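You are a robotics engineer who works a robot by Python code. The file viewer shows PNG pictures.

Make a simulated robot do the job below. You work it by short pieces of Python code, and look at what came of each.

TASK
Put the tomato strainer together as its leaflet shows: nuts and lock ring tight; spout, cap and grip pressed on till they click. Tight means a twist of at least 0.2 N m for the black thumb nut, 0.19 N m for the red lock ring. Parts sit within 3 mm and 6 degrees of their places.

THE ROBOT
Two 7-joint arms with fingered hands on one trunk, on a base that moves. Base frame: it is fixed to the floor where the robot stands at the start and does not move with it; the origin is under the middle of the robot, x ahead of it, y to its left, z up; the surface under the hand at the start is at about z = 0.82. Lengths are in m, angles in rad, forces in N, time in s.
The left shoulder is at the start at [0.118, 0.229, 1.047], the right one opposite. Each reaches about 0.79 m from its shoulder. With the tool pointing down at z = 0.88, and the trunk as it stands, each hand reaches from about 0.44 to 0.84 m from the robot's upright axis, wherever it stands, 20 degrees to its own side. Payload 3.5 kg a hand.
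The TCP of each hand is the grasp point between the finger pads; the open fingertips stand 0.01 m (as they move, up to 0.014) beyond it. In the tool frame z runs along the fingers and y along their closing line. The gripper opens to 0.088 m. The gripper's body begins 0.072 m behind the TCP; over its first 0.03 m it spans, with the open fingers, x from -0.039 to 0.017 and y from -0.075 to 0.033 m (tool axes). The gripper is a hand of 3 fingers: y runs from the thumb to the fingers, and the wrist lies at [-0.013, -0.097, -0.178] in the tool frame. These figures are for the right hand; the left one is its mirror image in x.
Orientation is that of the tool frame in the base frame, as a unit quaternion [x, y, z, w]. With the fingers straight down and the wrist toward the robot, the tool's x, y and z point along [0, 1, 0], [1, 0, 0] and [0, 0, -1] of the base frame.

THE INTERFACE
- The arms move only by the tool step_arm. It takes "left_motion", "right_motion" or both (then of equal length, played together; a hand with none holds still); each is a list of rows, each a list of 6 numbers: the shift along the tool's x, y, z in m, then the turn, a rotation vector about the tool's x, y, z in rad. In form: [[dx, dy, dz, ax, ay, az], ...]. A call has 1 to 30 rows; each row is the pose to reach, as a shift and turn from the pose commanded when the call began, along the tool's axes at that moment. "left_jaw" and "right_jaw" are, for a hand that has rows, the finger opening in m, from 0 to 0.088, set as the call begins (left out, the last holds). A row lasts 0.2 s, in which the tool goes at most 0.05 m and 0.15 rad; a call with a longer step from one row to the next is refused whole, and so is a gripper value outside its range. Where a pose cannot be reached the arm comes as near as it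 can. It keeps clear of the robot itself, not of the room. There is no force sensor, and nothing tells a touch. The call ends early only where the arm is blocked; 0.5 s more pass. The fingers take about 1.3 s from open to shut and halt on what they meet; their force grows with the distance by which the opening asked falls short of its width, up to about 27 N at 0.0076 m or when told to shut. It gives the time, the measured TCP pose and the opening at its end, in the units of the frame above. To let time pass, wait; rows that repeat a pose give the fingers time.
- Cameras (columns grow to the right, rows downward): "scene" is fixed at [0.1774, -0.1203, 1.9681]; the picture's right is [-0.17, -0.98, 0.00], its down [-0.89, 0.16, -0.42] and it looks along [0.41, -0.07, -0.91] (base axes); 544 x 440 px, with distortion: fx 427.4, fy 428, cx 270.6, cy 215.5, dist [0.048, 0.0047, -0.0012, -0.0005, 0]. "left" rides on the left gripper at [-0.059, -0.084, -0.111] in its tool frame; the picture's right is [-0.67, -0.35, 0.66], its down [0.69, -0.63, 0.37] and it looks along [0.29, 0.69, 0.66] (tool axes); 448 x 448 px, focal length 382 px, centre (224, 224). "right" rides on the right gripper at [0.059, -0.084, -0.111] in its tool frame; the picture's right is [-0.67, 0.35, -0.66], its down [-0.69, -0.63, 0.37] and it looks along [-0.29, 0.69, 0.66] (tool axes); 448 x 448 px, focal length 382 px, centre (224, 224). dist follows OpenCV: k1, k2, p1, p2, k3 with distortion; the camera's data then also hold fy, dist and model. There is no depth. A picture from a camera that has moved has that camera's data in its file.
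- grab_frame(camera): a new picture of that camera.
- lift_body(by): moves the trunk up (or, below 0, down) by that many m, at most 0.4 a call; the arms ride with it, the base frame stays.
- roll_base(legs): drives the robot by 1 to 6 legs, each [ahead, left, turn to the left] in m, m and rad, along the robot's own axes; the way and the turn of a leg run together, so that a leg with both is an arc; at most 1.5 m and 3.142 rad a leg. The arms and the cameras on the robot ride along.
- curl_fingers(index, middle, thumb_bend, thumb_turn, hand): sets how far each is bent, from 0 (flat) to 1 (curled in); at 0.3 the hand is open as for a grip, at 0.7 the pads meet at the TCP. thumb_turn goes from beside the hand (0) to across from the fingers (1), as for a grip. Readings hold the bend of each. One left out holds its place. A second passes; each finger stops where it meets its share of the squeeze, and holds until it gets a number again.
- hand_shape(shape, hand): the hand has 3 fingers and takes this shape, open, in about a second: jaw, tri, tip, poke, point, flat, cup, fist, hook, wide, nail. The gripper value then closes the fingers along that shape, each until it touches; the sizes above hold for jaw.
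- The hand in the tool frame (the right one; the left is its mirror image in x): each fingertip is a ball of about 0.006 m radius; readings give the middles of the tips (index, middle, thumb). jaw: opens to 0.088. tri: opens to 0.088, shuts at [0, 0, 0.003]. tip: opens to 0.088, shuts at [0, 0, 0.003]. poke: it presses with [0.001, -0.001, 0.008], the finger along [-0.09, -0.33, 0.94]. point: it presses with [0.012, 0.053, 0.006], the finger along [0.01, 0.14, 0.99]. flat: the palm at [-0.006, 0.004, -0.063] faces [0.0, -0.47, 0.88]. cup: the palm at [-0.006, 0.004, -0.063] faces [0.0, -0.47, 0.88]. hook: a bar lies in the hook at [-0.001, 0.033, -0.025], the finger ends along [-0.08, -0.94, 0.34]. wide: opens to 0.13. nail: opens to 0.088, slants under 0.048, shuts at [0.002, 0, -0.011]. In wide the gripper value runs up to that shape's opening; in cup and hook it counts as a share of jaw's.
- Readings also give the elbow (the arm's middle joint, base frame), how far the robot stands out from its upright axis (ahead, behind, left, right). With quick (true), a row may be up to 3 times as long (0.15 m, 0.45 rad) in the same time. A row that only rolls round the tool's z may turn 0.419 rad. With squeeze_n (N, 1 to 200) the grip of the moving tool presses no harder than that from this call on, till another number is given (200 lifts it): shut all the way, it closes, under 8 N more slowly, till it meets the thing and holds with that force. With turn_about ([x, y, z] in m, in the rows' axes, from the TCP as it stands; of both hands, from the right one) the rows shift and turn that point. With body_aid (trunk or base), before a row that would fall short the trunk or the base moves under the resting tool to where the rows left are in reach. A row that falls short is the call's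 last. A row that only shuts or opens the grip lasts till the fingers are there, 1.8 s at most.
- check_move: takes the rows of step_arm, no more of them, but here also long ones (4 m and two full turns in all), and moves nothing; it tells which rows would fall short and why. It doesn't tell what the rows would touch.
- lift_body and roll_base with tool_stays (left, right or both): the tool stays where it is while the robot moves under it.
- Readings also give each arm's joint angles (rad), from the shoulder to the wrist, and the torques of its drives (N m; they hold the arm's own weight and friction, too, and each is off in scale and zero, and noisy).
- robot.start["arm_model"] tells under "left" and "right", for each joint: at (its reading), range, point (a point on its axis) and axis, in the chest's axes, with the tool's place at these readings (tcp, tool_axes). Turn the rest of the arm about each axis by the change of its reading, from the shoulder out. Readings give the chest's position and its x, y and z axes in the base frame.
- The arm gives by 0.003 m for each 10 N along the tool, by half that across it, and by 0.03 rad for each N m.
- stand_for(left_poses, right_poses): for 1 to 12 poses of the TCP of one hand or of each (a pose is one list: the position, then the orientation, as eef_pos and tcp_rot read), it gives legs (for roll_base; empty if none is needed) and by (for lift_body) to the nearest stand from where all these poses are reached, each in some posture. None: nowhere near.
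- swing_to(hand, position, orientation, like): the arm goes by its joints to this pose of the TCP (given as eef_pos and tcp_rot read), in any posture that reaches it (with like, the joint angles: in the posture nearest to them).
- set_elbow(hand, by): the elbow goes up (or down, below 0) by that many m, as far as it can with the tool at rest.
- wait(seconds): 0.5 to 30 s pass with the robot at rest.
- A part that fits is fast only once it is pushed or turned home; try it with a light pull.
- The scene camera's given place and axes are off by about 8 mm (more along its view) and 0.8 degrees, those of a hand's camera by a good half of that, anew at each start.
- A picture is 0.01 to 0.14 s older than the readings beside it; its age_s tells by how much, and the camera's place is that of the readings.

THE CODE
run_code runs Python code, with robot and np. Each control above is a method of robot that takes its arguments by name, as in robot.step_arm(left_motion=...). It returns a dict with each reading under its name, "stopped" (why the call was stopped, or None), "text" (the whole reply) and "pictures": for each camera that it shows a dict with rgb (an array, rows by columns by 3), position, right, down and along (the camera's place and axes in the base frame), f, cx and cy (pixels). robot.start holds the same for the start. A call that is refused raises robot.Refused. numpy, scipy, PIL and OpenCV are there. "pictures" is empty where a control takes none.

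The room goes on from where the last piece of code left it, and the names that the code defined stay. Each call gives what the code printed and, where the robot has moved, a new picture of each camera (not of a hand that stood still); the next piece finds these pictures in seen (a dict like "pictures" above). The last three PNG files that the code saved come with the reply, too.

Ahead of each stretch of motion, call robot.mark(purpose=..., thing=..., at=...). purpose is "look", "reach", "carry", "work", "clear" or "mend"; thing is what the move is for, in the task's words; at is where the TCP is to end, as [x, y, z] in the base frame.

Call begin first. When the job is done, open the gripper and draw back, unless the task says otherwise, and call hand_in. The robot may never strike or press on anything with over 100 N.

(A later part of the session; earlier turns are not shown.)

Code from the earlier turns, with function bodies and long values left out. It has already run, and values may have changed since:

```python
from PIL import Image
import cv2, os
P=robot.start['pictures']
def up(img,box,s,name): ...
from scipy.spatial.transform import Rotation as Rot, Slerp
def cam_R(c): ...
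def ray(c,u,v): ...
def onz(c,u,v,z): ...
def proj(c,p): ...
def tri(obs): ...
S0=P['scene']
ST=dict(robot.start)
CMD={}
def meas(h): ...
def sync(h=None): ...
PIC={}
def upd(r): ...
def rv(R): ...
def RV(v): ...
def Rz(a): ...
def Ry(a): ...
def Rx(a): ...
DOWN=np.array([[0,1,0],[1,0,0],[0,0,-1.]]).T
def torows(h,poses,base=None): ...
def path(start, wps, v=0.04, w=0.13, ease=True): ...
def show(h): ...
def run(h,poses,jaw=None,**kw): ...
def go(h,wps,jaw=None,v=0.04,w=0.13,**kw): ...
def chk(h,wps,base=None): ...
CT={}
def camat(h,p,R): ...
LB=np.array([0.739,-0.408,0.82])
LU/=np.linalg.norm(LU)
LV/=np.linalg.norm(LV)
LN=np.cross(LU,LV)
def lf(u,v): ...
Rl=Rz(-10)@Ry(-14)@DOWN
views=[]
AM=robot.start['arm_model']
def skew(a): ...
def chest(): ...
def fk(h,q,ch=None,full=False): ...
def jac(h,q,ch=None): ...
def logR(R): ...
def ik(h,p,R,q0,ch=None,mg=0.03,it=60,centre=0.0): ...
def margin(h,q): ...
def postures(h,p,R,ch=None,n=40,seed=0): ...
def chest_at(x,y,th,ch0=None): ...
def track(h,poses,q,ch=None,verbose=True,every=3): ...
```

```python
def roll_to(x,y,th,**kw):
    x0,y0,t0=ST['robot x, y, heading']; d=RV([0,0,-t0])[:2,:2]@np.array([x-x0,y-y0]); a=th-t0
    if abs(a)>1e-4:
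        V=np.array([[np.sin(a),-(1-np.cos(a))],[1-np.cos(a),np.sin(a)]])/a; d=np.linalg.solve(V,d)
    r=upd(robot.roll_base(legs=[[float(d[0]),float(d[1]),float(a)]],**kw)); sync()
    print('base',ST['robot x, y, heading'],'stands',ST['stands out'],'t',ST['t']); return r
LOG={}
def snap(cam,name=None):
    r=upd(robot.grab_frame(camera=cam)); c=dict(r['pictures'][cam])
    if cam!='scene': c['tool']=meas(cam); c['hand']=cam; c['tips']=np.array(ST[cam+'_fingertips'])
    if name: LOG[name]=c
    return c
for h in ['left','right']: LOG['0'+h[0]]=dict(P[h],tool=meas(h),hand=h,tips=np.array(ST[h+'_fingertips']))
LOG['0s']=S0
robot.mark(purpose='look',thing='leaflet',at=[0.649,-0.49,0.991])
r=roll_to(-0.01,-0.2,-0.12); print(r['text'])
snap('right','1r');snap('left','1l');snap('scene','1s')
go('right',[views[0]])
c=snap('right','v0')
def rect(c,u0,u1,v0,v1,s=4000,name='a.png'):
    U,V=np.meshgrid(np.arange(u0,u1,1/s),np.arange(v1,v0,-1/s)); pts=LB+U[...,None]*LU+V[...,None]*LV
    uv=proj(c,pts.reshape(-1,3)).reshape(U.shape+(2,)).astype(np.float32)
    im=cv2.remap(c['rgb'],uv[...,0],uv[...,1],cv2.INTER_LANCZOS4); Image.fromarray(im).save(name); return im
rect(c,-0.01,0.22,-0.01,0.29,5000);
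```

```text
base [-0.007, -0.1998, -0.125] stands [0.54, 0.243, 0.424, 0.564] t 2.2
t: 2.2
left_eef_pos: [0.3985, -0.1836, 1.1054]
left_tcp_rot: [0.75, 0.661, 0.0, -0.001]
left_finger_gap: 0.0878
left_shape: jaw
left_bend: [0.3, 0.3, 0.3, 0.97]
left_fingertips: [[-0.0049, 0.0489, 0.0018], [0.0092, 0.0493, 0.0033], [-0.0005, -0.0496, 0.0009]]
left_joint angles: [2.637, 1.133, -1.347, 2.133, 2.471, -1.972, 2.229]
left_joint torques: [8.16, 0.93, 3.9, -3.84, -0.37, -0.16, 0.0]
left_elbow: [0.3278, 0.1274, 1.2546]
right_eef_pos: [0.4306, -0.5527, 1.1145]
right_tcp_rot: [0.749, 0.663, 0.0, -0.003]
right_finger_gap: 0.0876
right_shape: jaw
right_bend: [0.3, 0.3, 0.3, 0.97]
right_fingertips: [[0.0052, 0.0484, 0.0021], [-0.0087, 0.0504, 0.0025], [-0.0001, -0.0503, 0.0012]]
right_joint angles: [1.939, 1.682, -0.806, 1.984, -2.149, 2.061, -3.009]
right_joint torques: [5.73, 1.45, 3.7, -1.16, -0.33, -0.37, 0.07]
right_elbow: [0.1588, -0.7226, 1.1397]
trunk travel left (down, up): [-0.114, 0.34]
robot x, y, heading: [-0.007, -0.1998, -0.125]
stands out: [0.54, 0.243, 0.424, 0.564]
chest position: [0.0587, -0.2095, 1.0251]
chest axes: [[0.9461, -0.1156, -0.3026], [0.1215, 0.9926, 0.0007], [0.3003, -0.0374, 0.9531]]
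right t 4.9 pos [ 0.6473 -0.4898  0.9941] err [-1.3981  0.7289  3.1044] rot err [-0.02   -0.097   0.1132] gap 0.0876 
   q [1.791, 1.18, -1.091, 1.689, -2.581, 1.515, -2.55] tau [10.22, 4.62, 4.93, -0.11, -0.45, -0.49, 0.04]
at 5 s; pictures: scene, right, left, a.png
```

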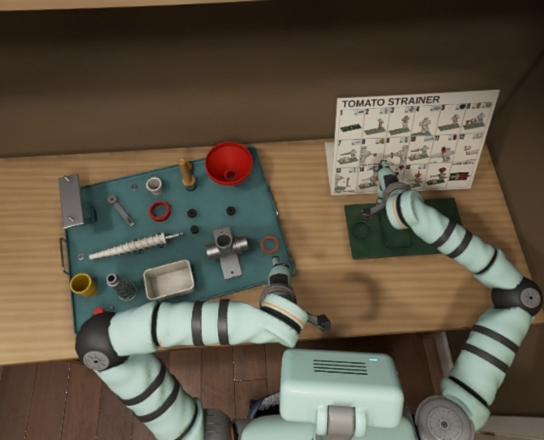

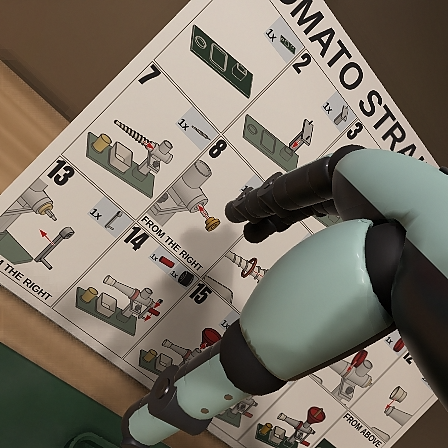

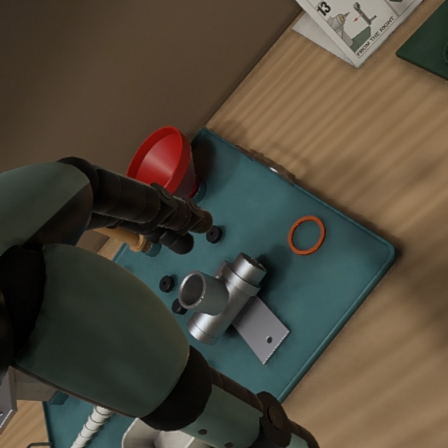

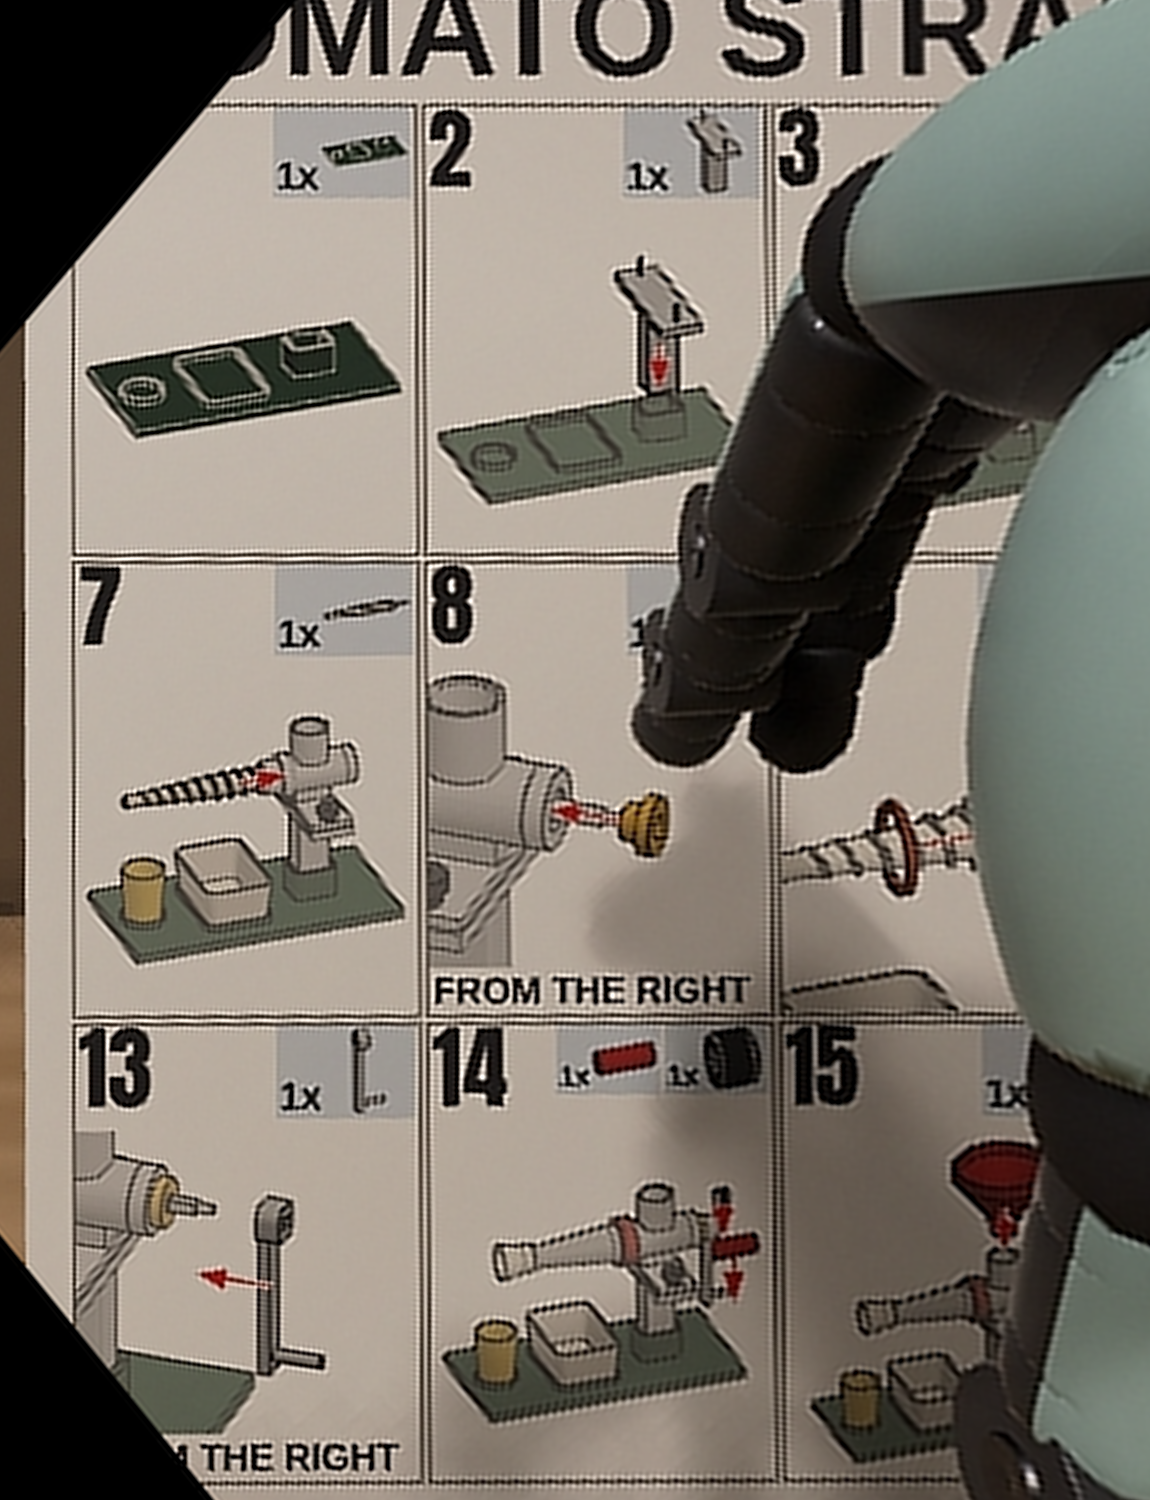

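```python
snap('scene','2s')
def viewpose(u,v,Rl,px=(175,170),dist=0.29):
    c=camat('right',np.zeros(3),Rl); o,d=ray(c,*px); p=lf(u,v)-d*dist-o
    print(p,'clear',(p+Rl@np.array([0,.06,0.01])-LB)@LN); return p,Rl
V1=viewpose(0.215,0.145,Rz(-16)@Ry(-14)@DOWN,dist=0.28); V2=viewpose(0.355,0.14,Rz(-28)@Ry(-14)@DOWN,dist=0.28)
chk('right',[V1,V2])
robot.mark(purpose='look',thing='leaflet',at=V1[0].tolist())
go('right',[V1]); c=snap('right','v1'); rect(c,0.11,0.33,-0.01,0.28,5000,'a.png');
```

```text
[ 0.6429 -0.623   0.9949] clear 0.09329950873843948
[ 0.6267 -0.733   0.9905] clear 0.09539402338935488
every row is in reach
right fingertips at the last pose, as now bent (base frame): [[0.67, -0.75, 1.003], [0.665, -0.763, 1.002], [0.583, -0.71, 0.98]]
right t 7.0 pos [ 0.6418 -0.6233  0.996 ] err [-1.1012 -0.3226  1.1017] rot err [-0.3897 -0.2156  0.2323] gap 0.0876 
   q [1.688, 1.388, -1.04, 1.578, -2.429, 1.351, -2.681] tau [9.11, 6.71, 5.19, 0.29, -0.42, -0.4, 0.11]
at 7 s; pictures: scene, right, a.png
```

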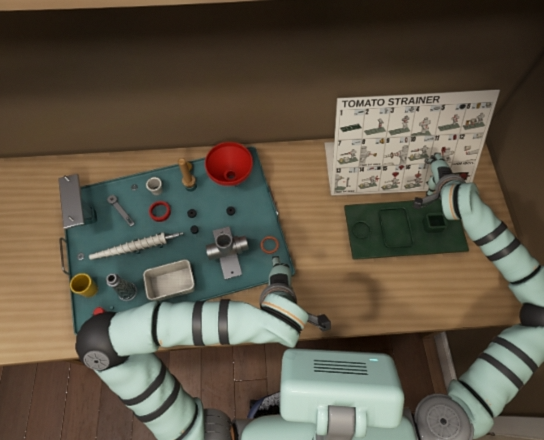

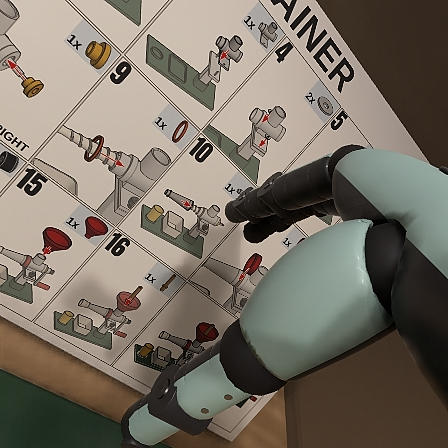

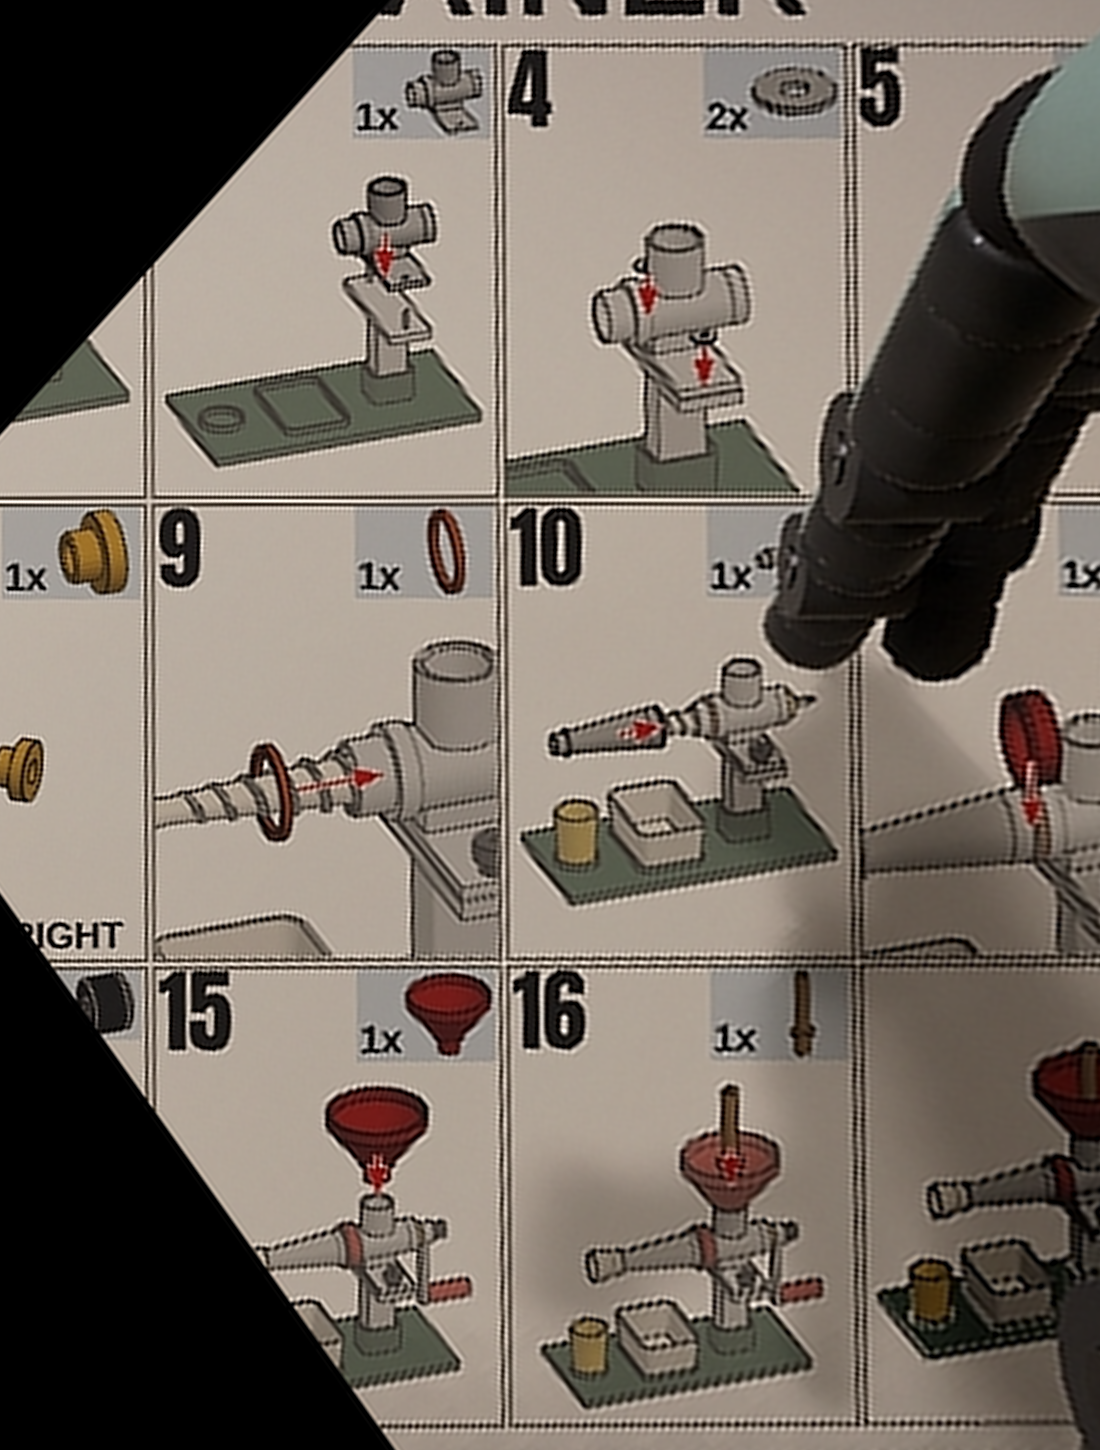

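```python
snap('scene','3s')
print(ST['right_elbow'],ST['stands out'])
qs,es=track('right',path(CMD['right'],[V2]),np.array(ST['right_joint angles']),every=1)
```

```text
[0.2416, -0.7007, 1.0847] [0.753, 0.243, 0.423, 0.533]
0 [ 0.6399 -0.6432  0.9941] [ 1.75  1.43 -1.16  1.55 -2.37  1.29 -2.64] err 0.0000 elbow [ 0.23 -0.7   1.09]
1 [ 0.6345 -0.6798  0.9926] [ 1.8   1.47 -1.26  1.51 -2.33  1.24 -2.61] err 0.0000 elbow [ 0.22 -0.71  1.1 ]
2 [ 0.6291 -0.7165  0.9912] [ 1.84  1.5  -1.34  1.46 -2.3   1.2  -2.6 ] err 0.0000 elbow [ 0.21 -0.71  1.11]
3 [ 0.6267 -0.733   0.9905] [ 1.88  1.52 -1.41  1.43 -2.27  1.17 -2.59] err 0.0000 elbow [ 0.21 -0.71  1.11]
at 7 s; pictures: none, as the robot has not moved
```

```python
V2=viewpose(0.362,0.14,Rz(-28)@Ry(-14)@DOWN,dist=0.28)
robot.mark(purpose='look',thing='leaflet',at=V2[0].tolist())
go('right',[V2]); c=snap('right','v2'); rect(c,0.24,0.44,-0.01,0.28,5000,'a.png');snap('scene','4s');
```

```text
[ 0.6258 -0.74    0.9905] clear 0.09539402338935489
right t 8.2 pos [ 0.6241 -0.7381  0.9924] err [-1.6719  1.8508  1.8756] rot err [-0.1711  0.1448  0.0987] gap 0.0876 
   q [1.63, 1.496, -1.044, 1.424, -2.396, 1.3, -2.709] tau [8.3, 7.67, 5.02, -0.13, -0.48, -0.53, 0.09]
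at 8 s; pictures: scene, right, a.png
```

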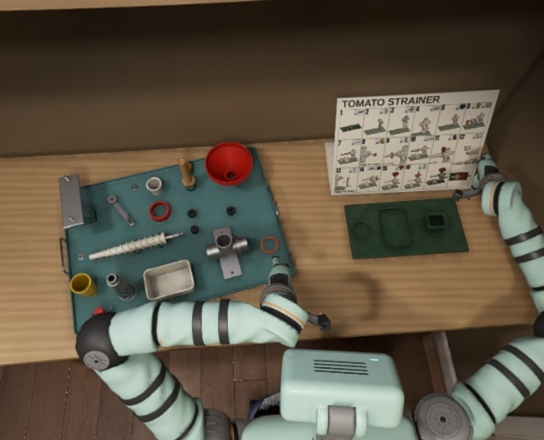

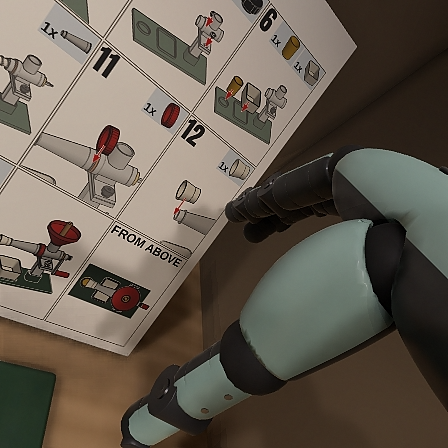

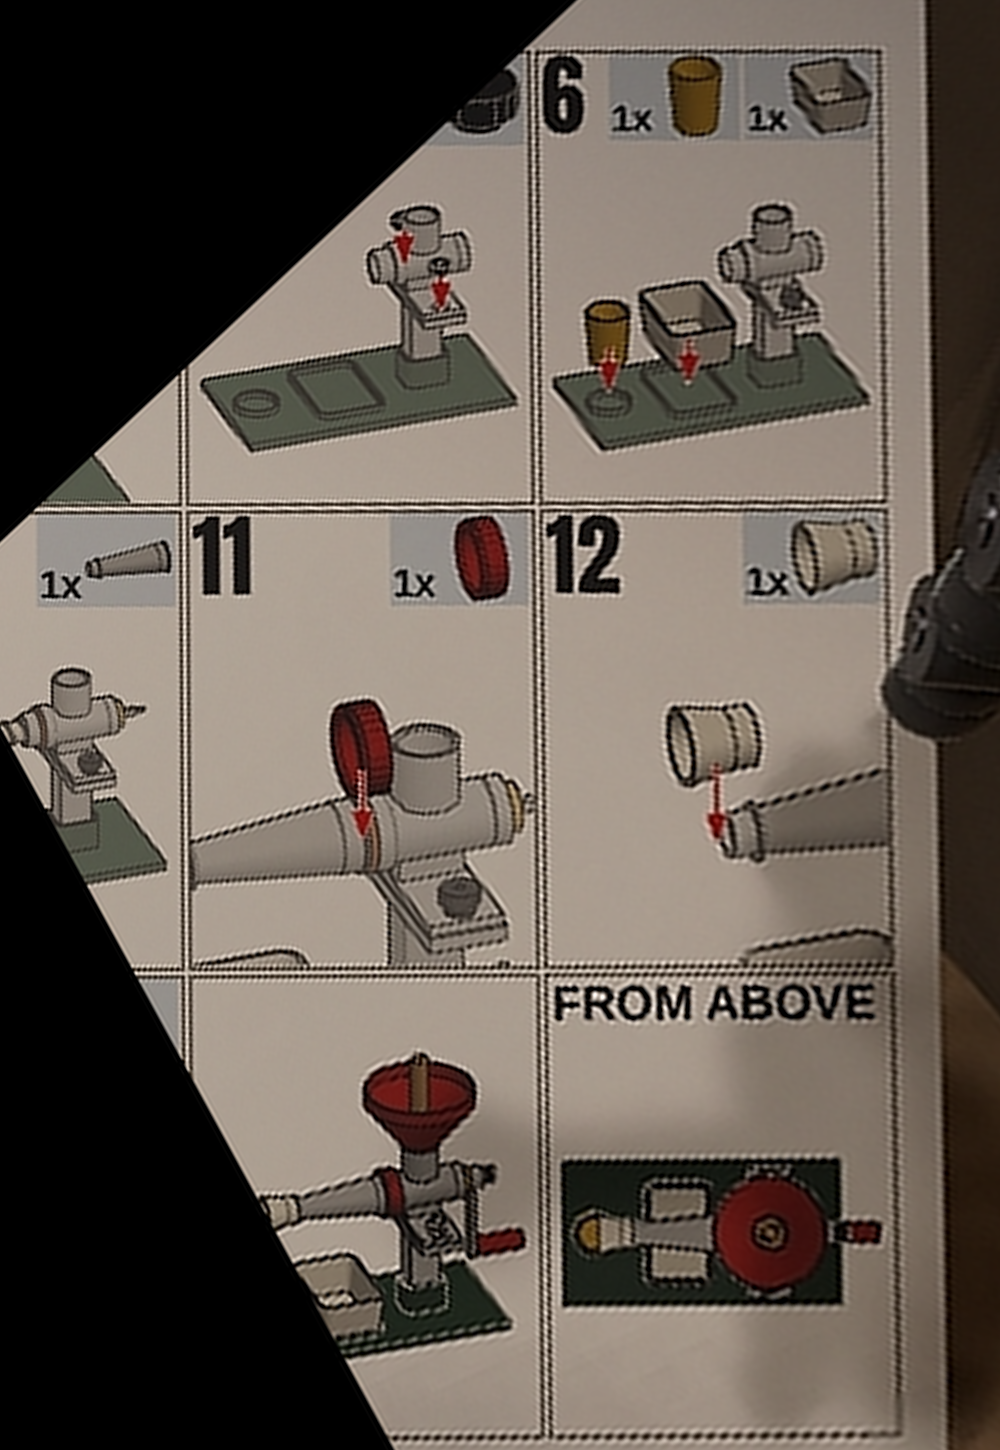

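```python
def camtool(h):
    t,R=CT[h]; return dict(position=t,right=R[:,0],down=R[:,1],along=R[:,2],f=381.7,cx=224.,cy=224.)
def view(c,box,s,name=None,pts=None,lines=None,gain=1.0,gamma=1.0,grid=0):
    x0,y0,x1,y1=[int(round(b)) for b in box]; img=c['rgb'].astype(np.float32)
    img=np.clip(255*(img*gain/255)**gamma,0,255).astype(np.uint8)
    M=np.array([[s,0,-(x0-0.5)*s-0.5],[0,s,-(y0-0.5)*s-0.5]],float)
    im=cv2.warpAffine(img,M,(int((x1-x0)*s),int((y1-y0)*s)),flags=cv2.INTER_CUBIC)
    T=lambda p:(np.atleast_2d(p)*s+M[:,2])
    if grid:
        for g in range((x0//grid+1)*grid,x1,grid):
            X=int(T([g,0])[0,0]); cv2.line(im,(X,0),(X,8),(255,255,0),1); cv2.putText(im,str(g),(X-12,20),0,0.4,(255,255,0),1,cv2.LINE_AA)
            for k in range((y0//grid+1)*grid,y1,grid): cv2.circle(im,tuple(int(round(a)) for a in T([g,k])[0]),1,(255,255,0),-1)
        for g in range((y0//grid+1)*grid,y1,grid):
            Y=int(T([0,g])[0,1]); cv2.line(im,(0,Y),(8,Y),(255,255,0),1); cv2.putText(im,str(g),(10,Y+4),0,0.4,(255,255,0),1,cv2.LINE_AA)
    cols=[(0,255,0),(255,0,255),(0,255,255),(255,255,0),(255,128,0)]
    for i,l in enumerate(lines or []):
        col=cols[0]
        if isinstance(l,tuple): l,k=l; col=cols[k]
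        cv2.polylines(im,[np.round(np.clip(T(l),-2e4,2e4)*16).astype(np.int32)],False,col,1,cv2.LINE_AA,4)
    if pts is not None and len(pts):
        for p in T(pts): cv2.drawMarker(im,(int(round(p[0])),int(round(p[1]))),(255,0,0),cv2.MARKER_CROSS,7,1)
    if name: Image.fromarray(im).save(name)
    return im
def basis(n):
    n=np.array(n,float); n/=np.linalg.norm(n); a=np.cross(n,[0,0,1]) if abs(n[2])<0.9 else np.cross(n,[0,1,0]); a/=np.linalg.norm(a); return a,np.cross(n,a),n
def circ(c0,n,r,N=48,a0=0,a1=360):
    a,b,_=basis(n); t=np.radians(np.linspace(a0,a1,N+1))[:,None]; return np.array(c0)+r*(np.cos(t)*a+np.sin(t)*b)
def ball(c,p,r): 
    d=p-np.array(c['position']); return proj(c,circ(p,d,r))
def tile(ims,name,cols=None):
    cols=cols or len(ims); H=max(i.shape[0] for i in ims); W=max(i.shape[1] for i in ims); rows=(len(ims)+cols-1)//cols
    o=np.zeros((H*rows,W*cols,3),np.uint8)
    for k,i in enumerate(ims): o[k//cols*H:k//cols*H+i.shape[0],k%cols*W:k%cols*W+i.shape[1]]=i
    Image.fromarray(o).save(name)
c=LOG['v2']; ct=camtool('right'); ls=[ball(ct,t,0.006) for t in c['tips']]
i1=view(c,(210,170,300,260),7,lines=ls,gain=1.5,gamma=0.6,grid=10); i2=view(c,(100,358,190,448),7,lines=ls,gain=1.5,gamma=0.6,grid=10)
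c=LOG['1l']; ct=camtool('left'); ls=[ball(ct,t,0.006) for t in c['tips']]
i3=view(LOG['0l'],(148,170,238,260),7,lines=ls,gain=1.5,gamma=0.6,grid=10); i4=view(c,(258,358,348,448),7,lines=ls,gain=1.5,gamma=0.6,grid=10)
tile([i1,i2,i3,i4],'a.png',2)
view(LOG['1l'],(110,110,350,380),4.5,'b.png',gain=1.3,gamma=0.8,grid=20)
view(LOG['1r'],(0,0,448,448),2.5,'c.png',gain=1.3,gamma=0.8,grid=40);
```

```text
at 8 s; pictures: a.png, b.png, c.png
```

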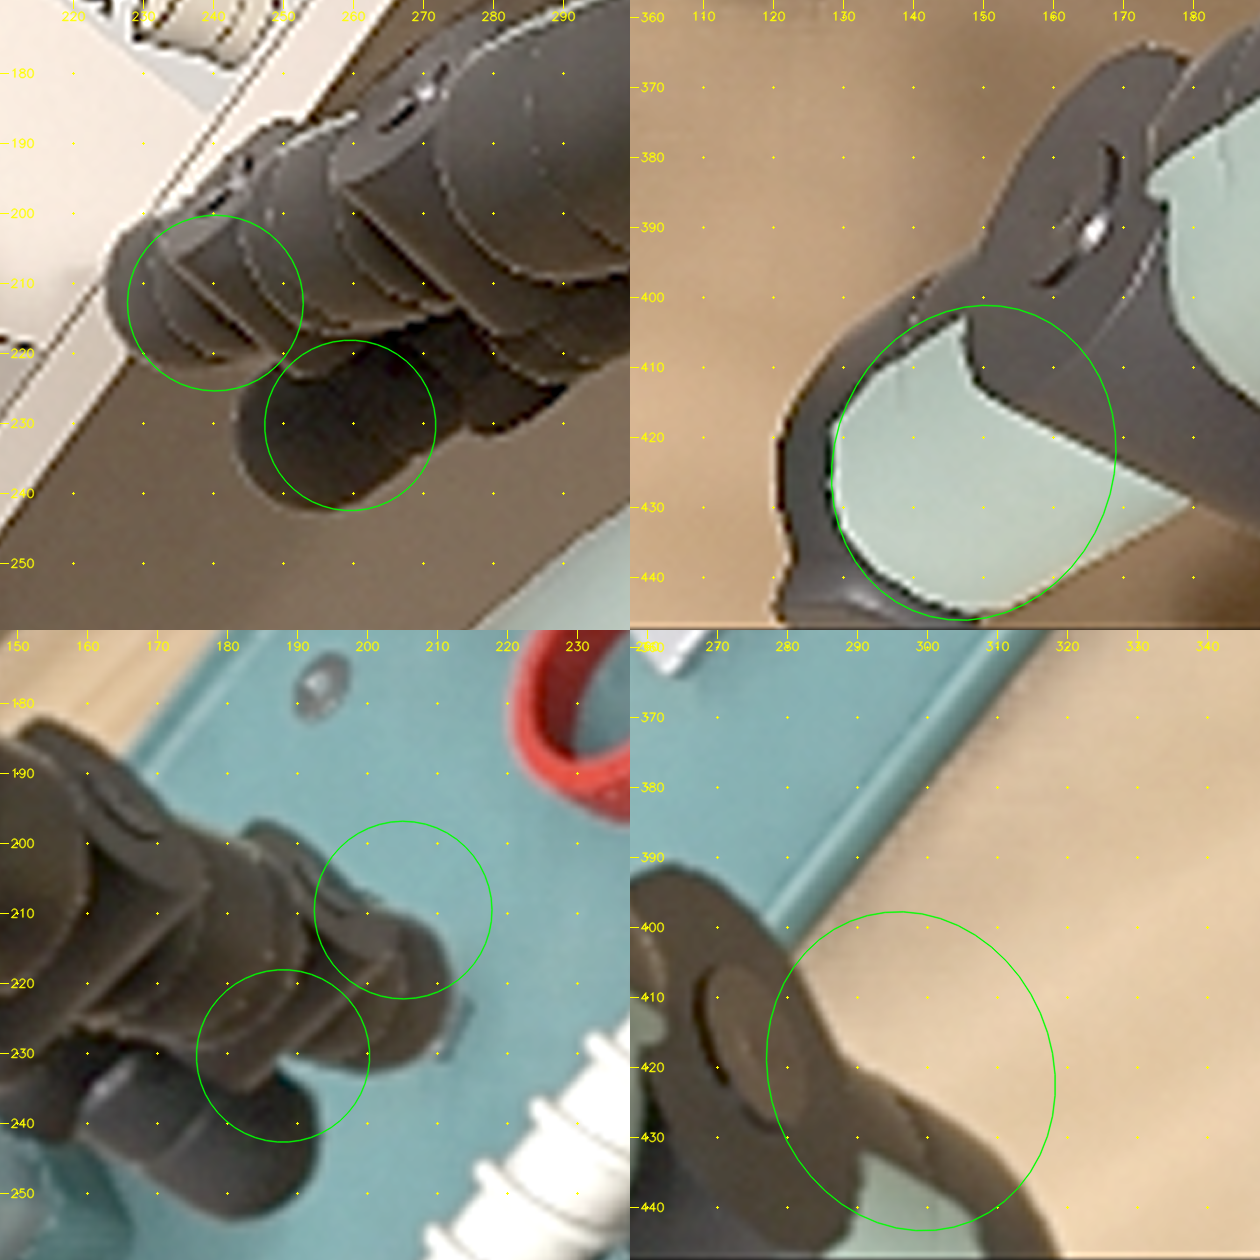

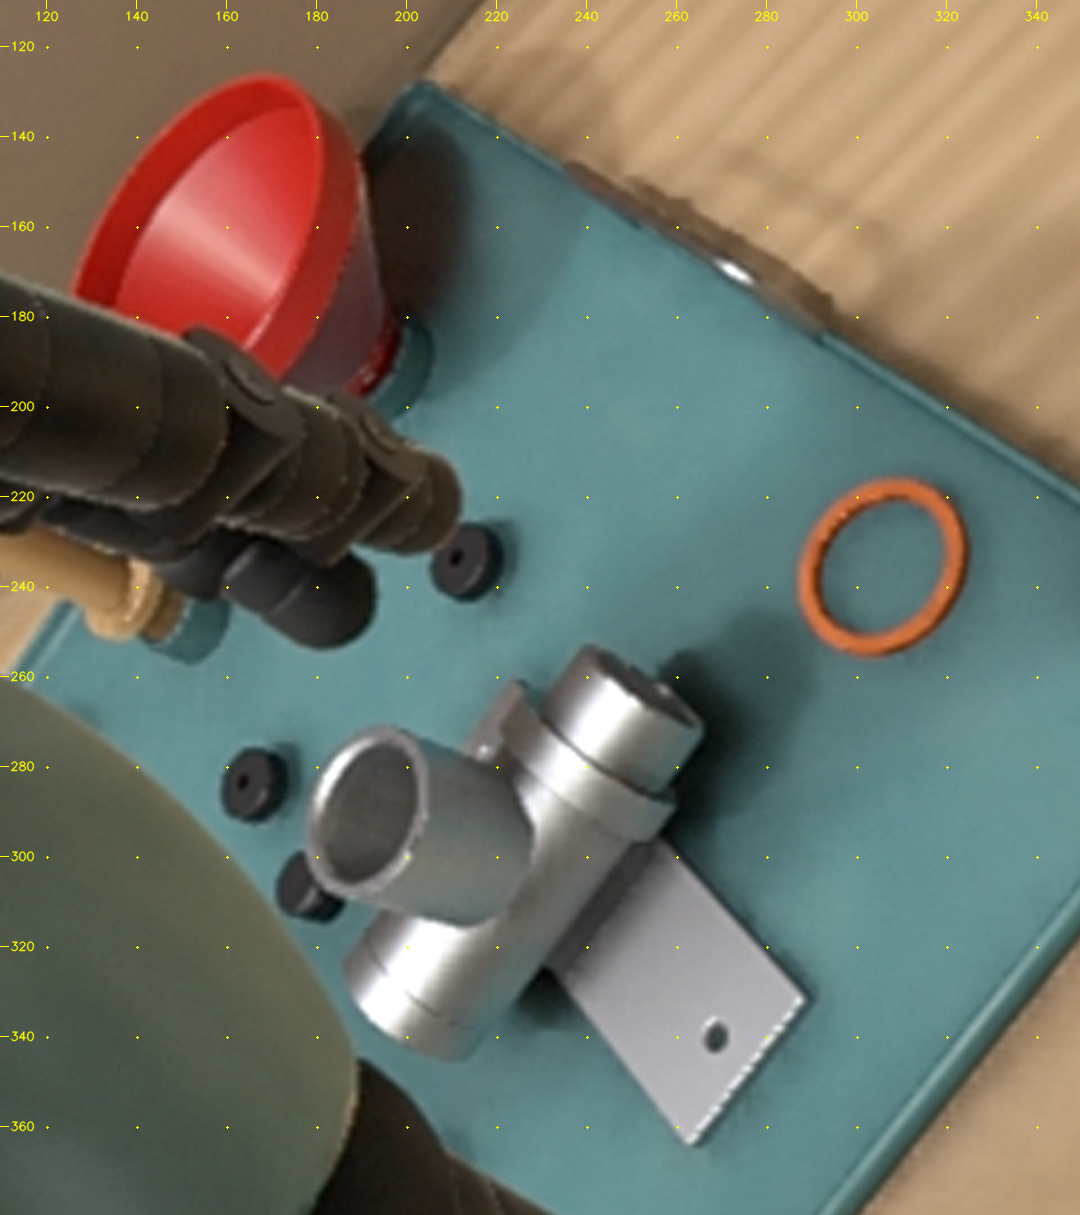

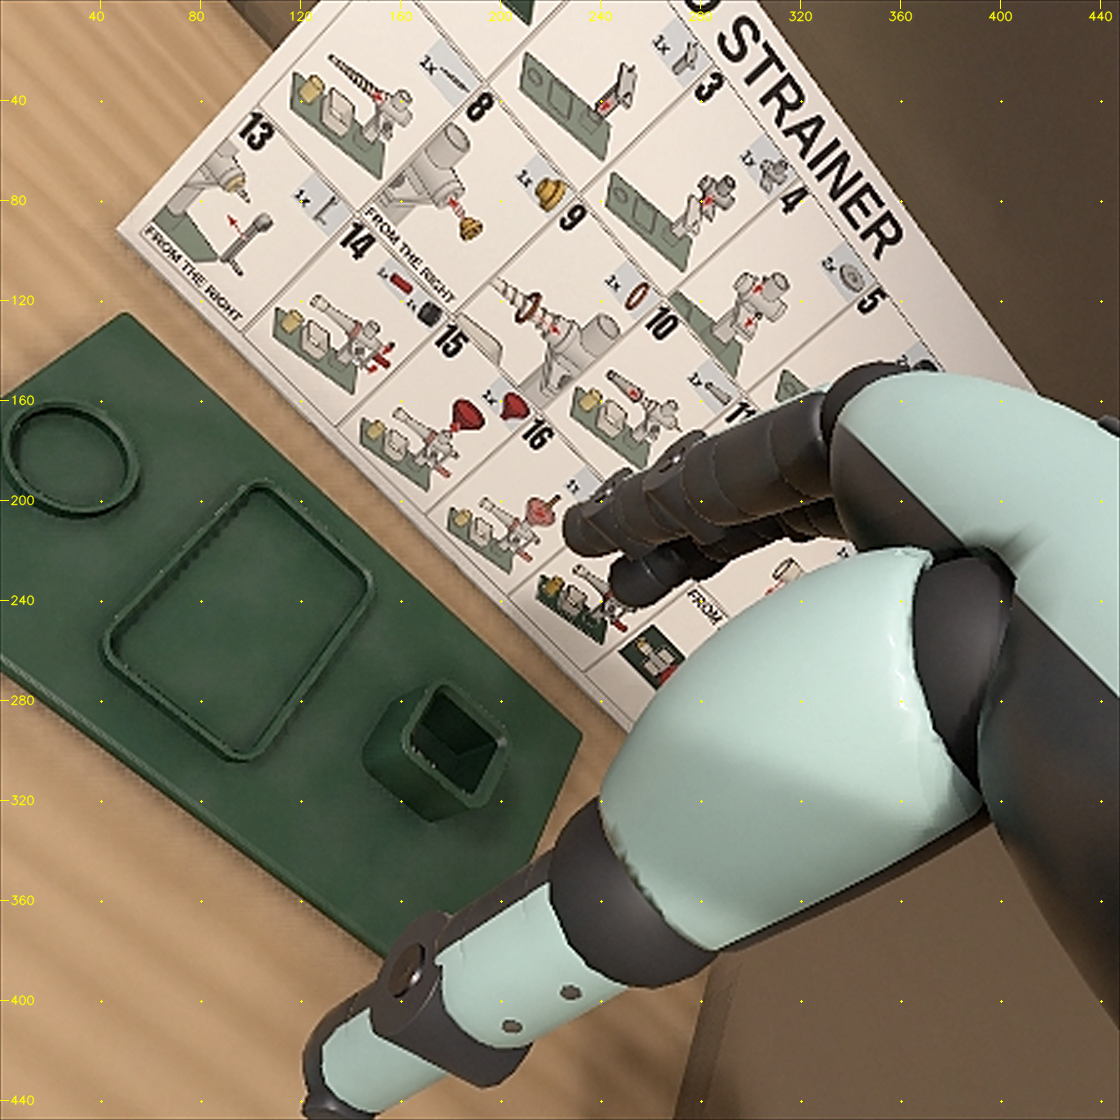

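```python
view(LOG['4s'],(55,135,185,255),9,'a.png',gain=1.2,gamma=0.8,grid=10)
view(LOG['4s'],(170,135,300,290),8,'b.png',gain=1.2,gamma=0.8,grid=10)
view(LOG['4s'],(325,180,480,270),8,'c.png',gain=1.5,gamma=0.7,grid=10);
```

```text
at 8 s; pictures: a.png, b.png, c.png
```

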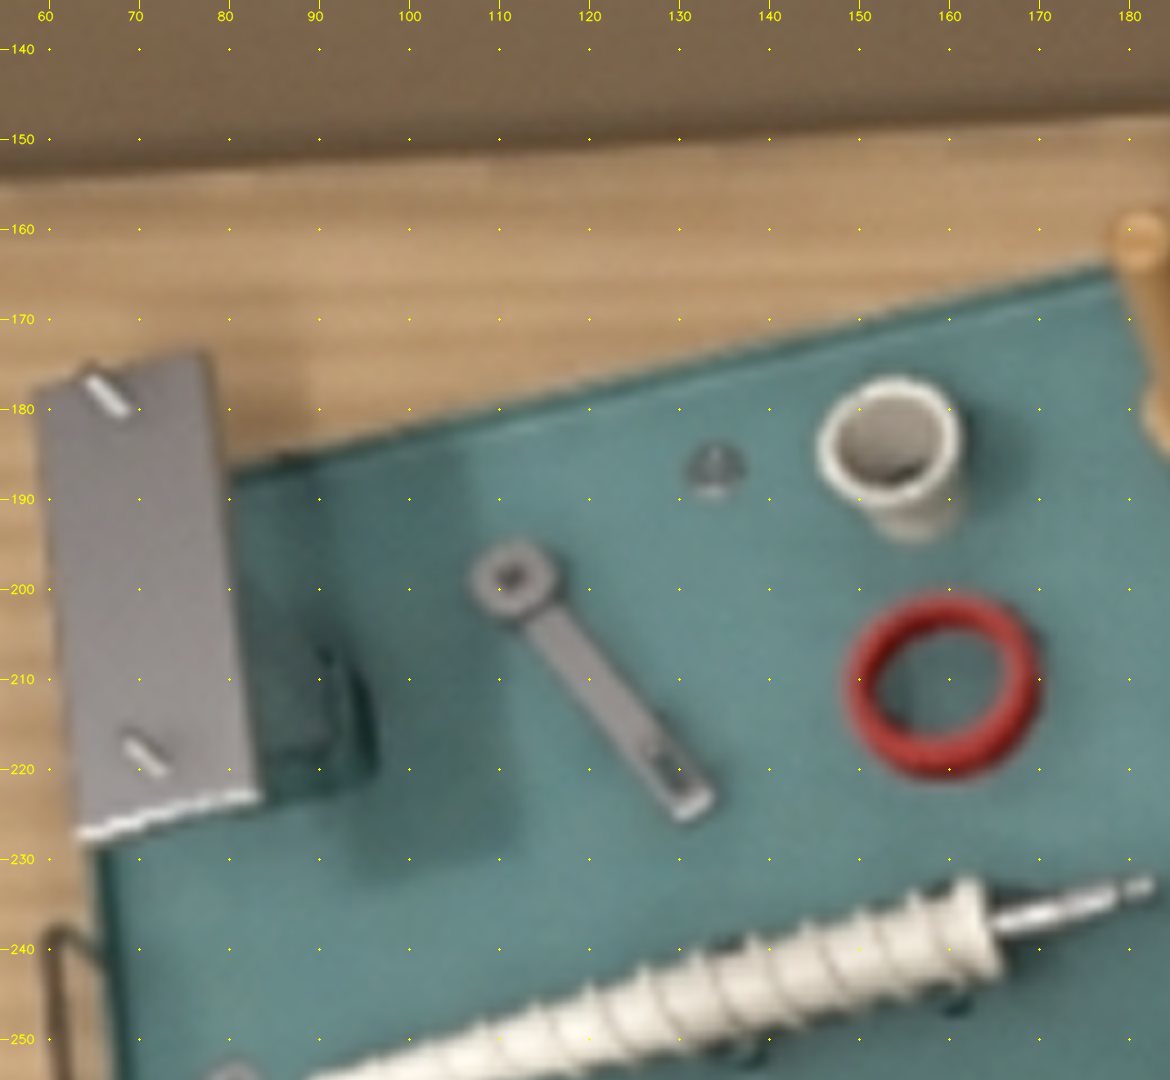

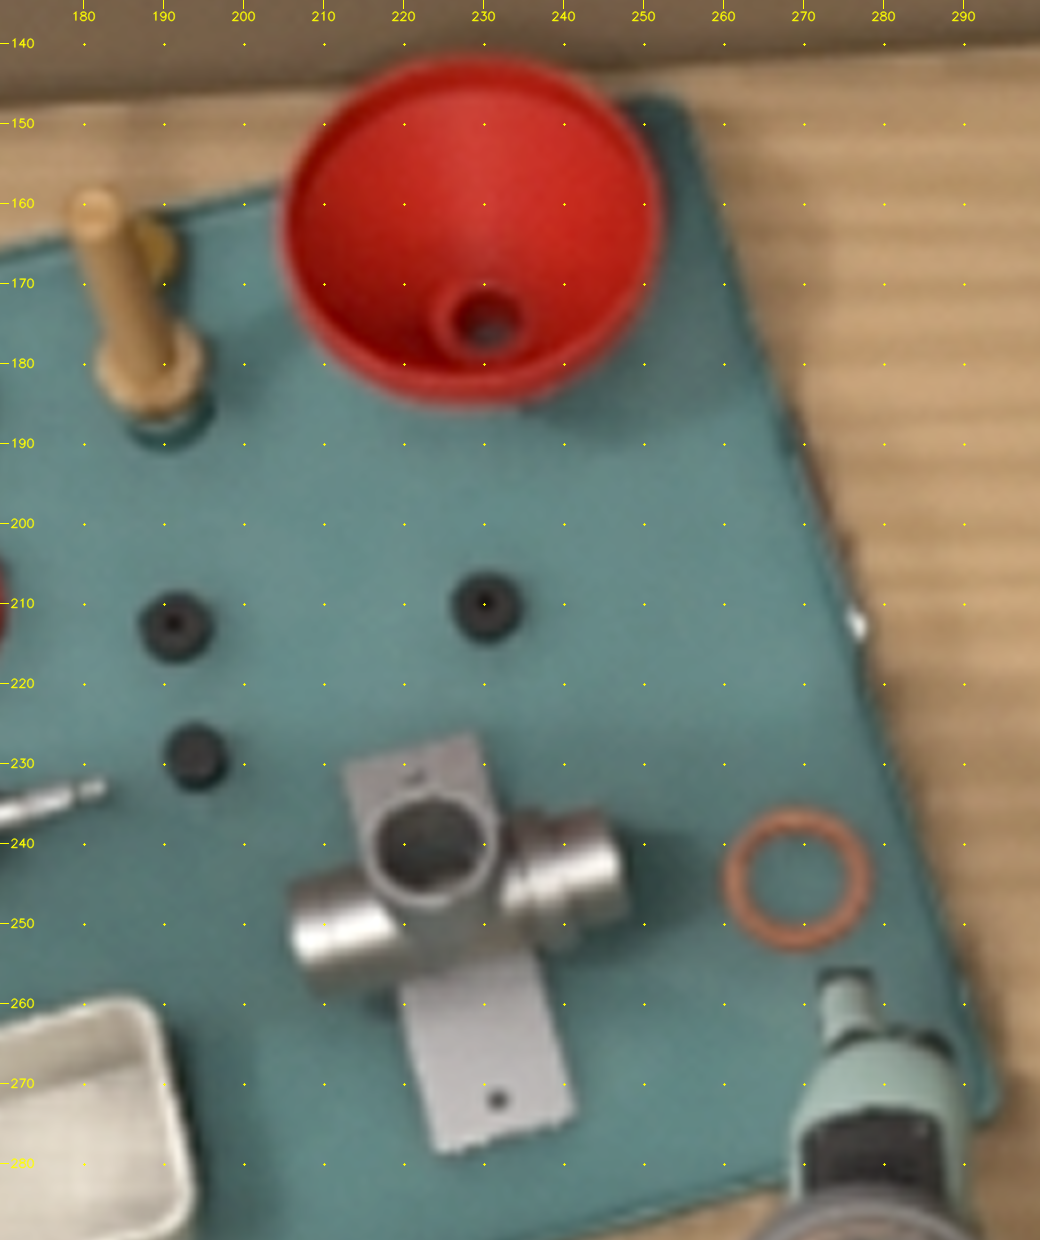

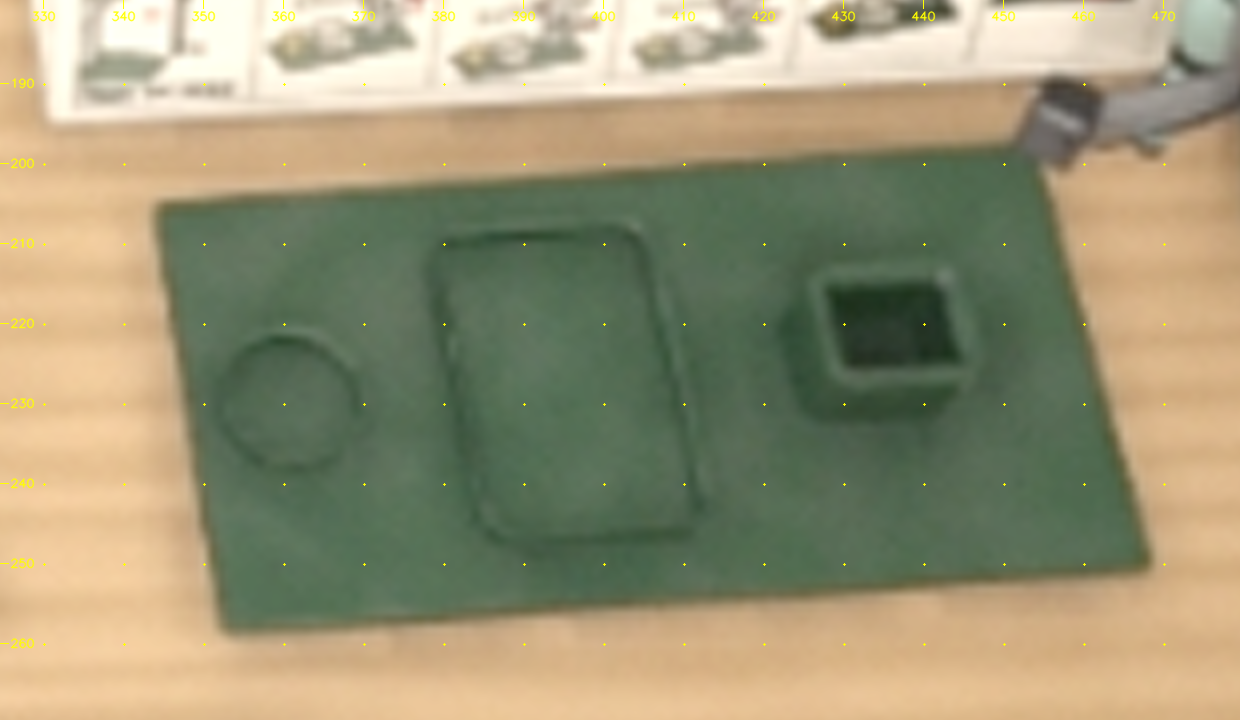

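```python
view(LOG['0l'],(180,30,330,220),7,'a.png',gain=1.3,gamma=0.8,grid=10)
view(LOG['0l'],(320,50,448,210),7,'b.png',gain=1.3,gamma=0.8,grid=10)
view(LOG['4s'],(55,230,205,340),8,'c.png',gain=1.2,gamma=0.8,grid=10);
```

```text
at 8 s; pictures: a.png, b.png, c.png
```

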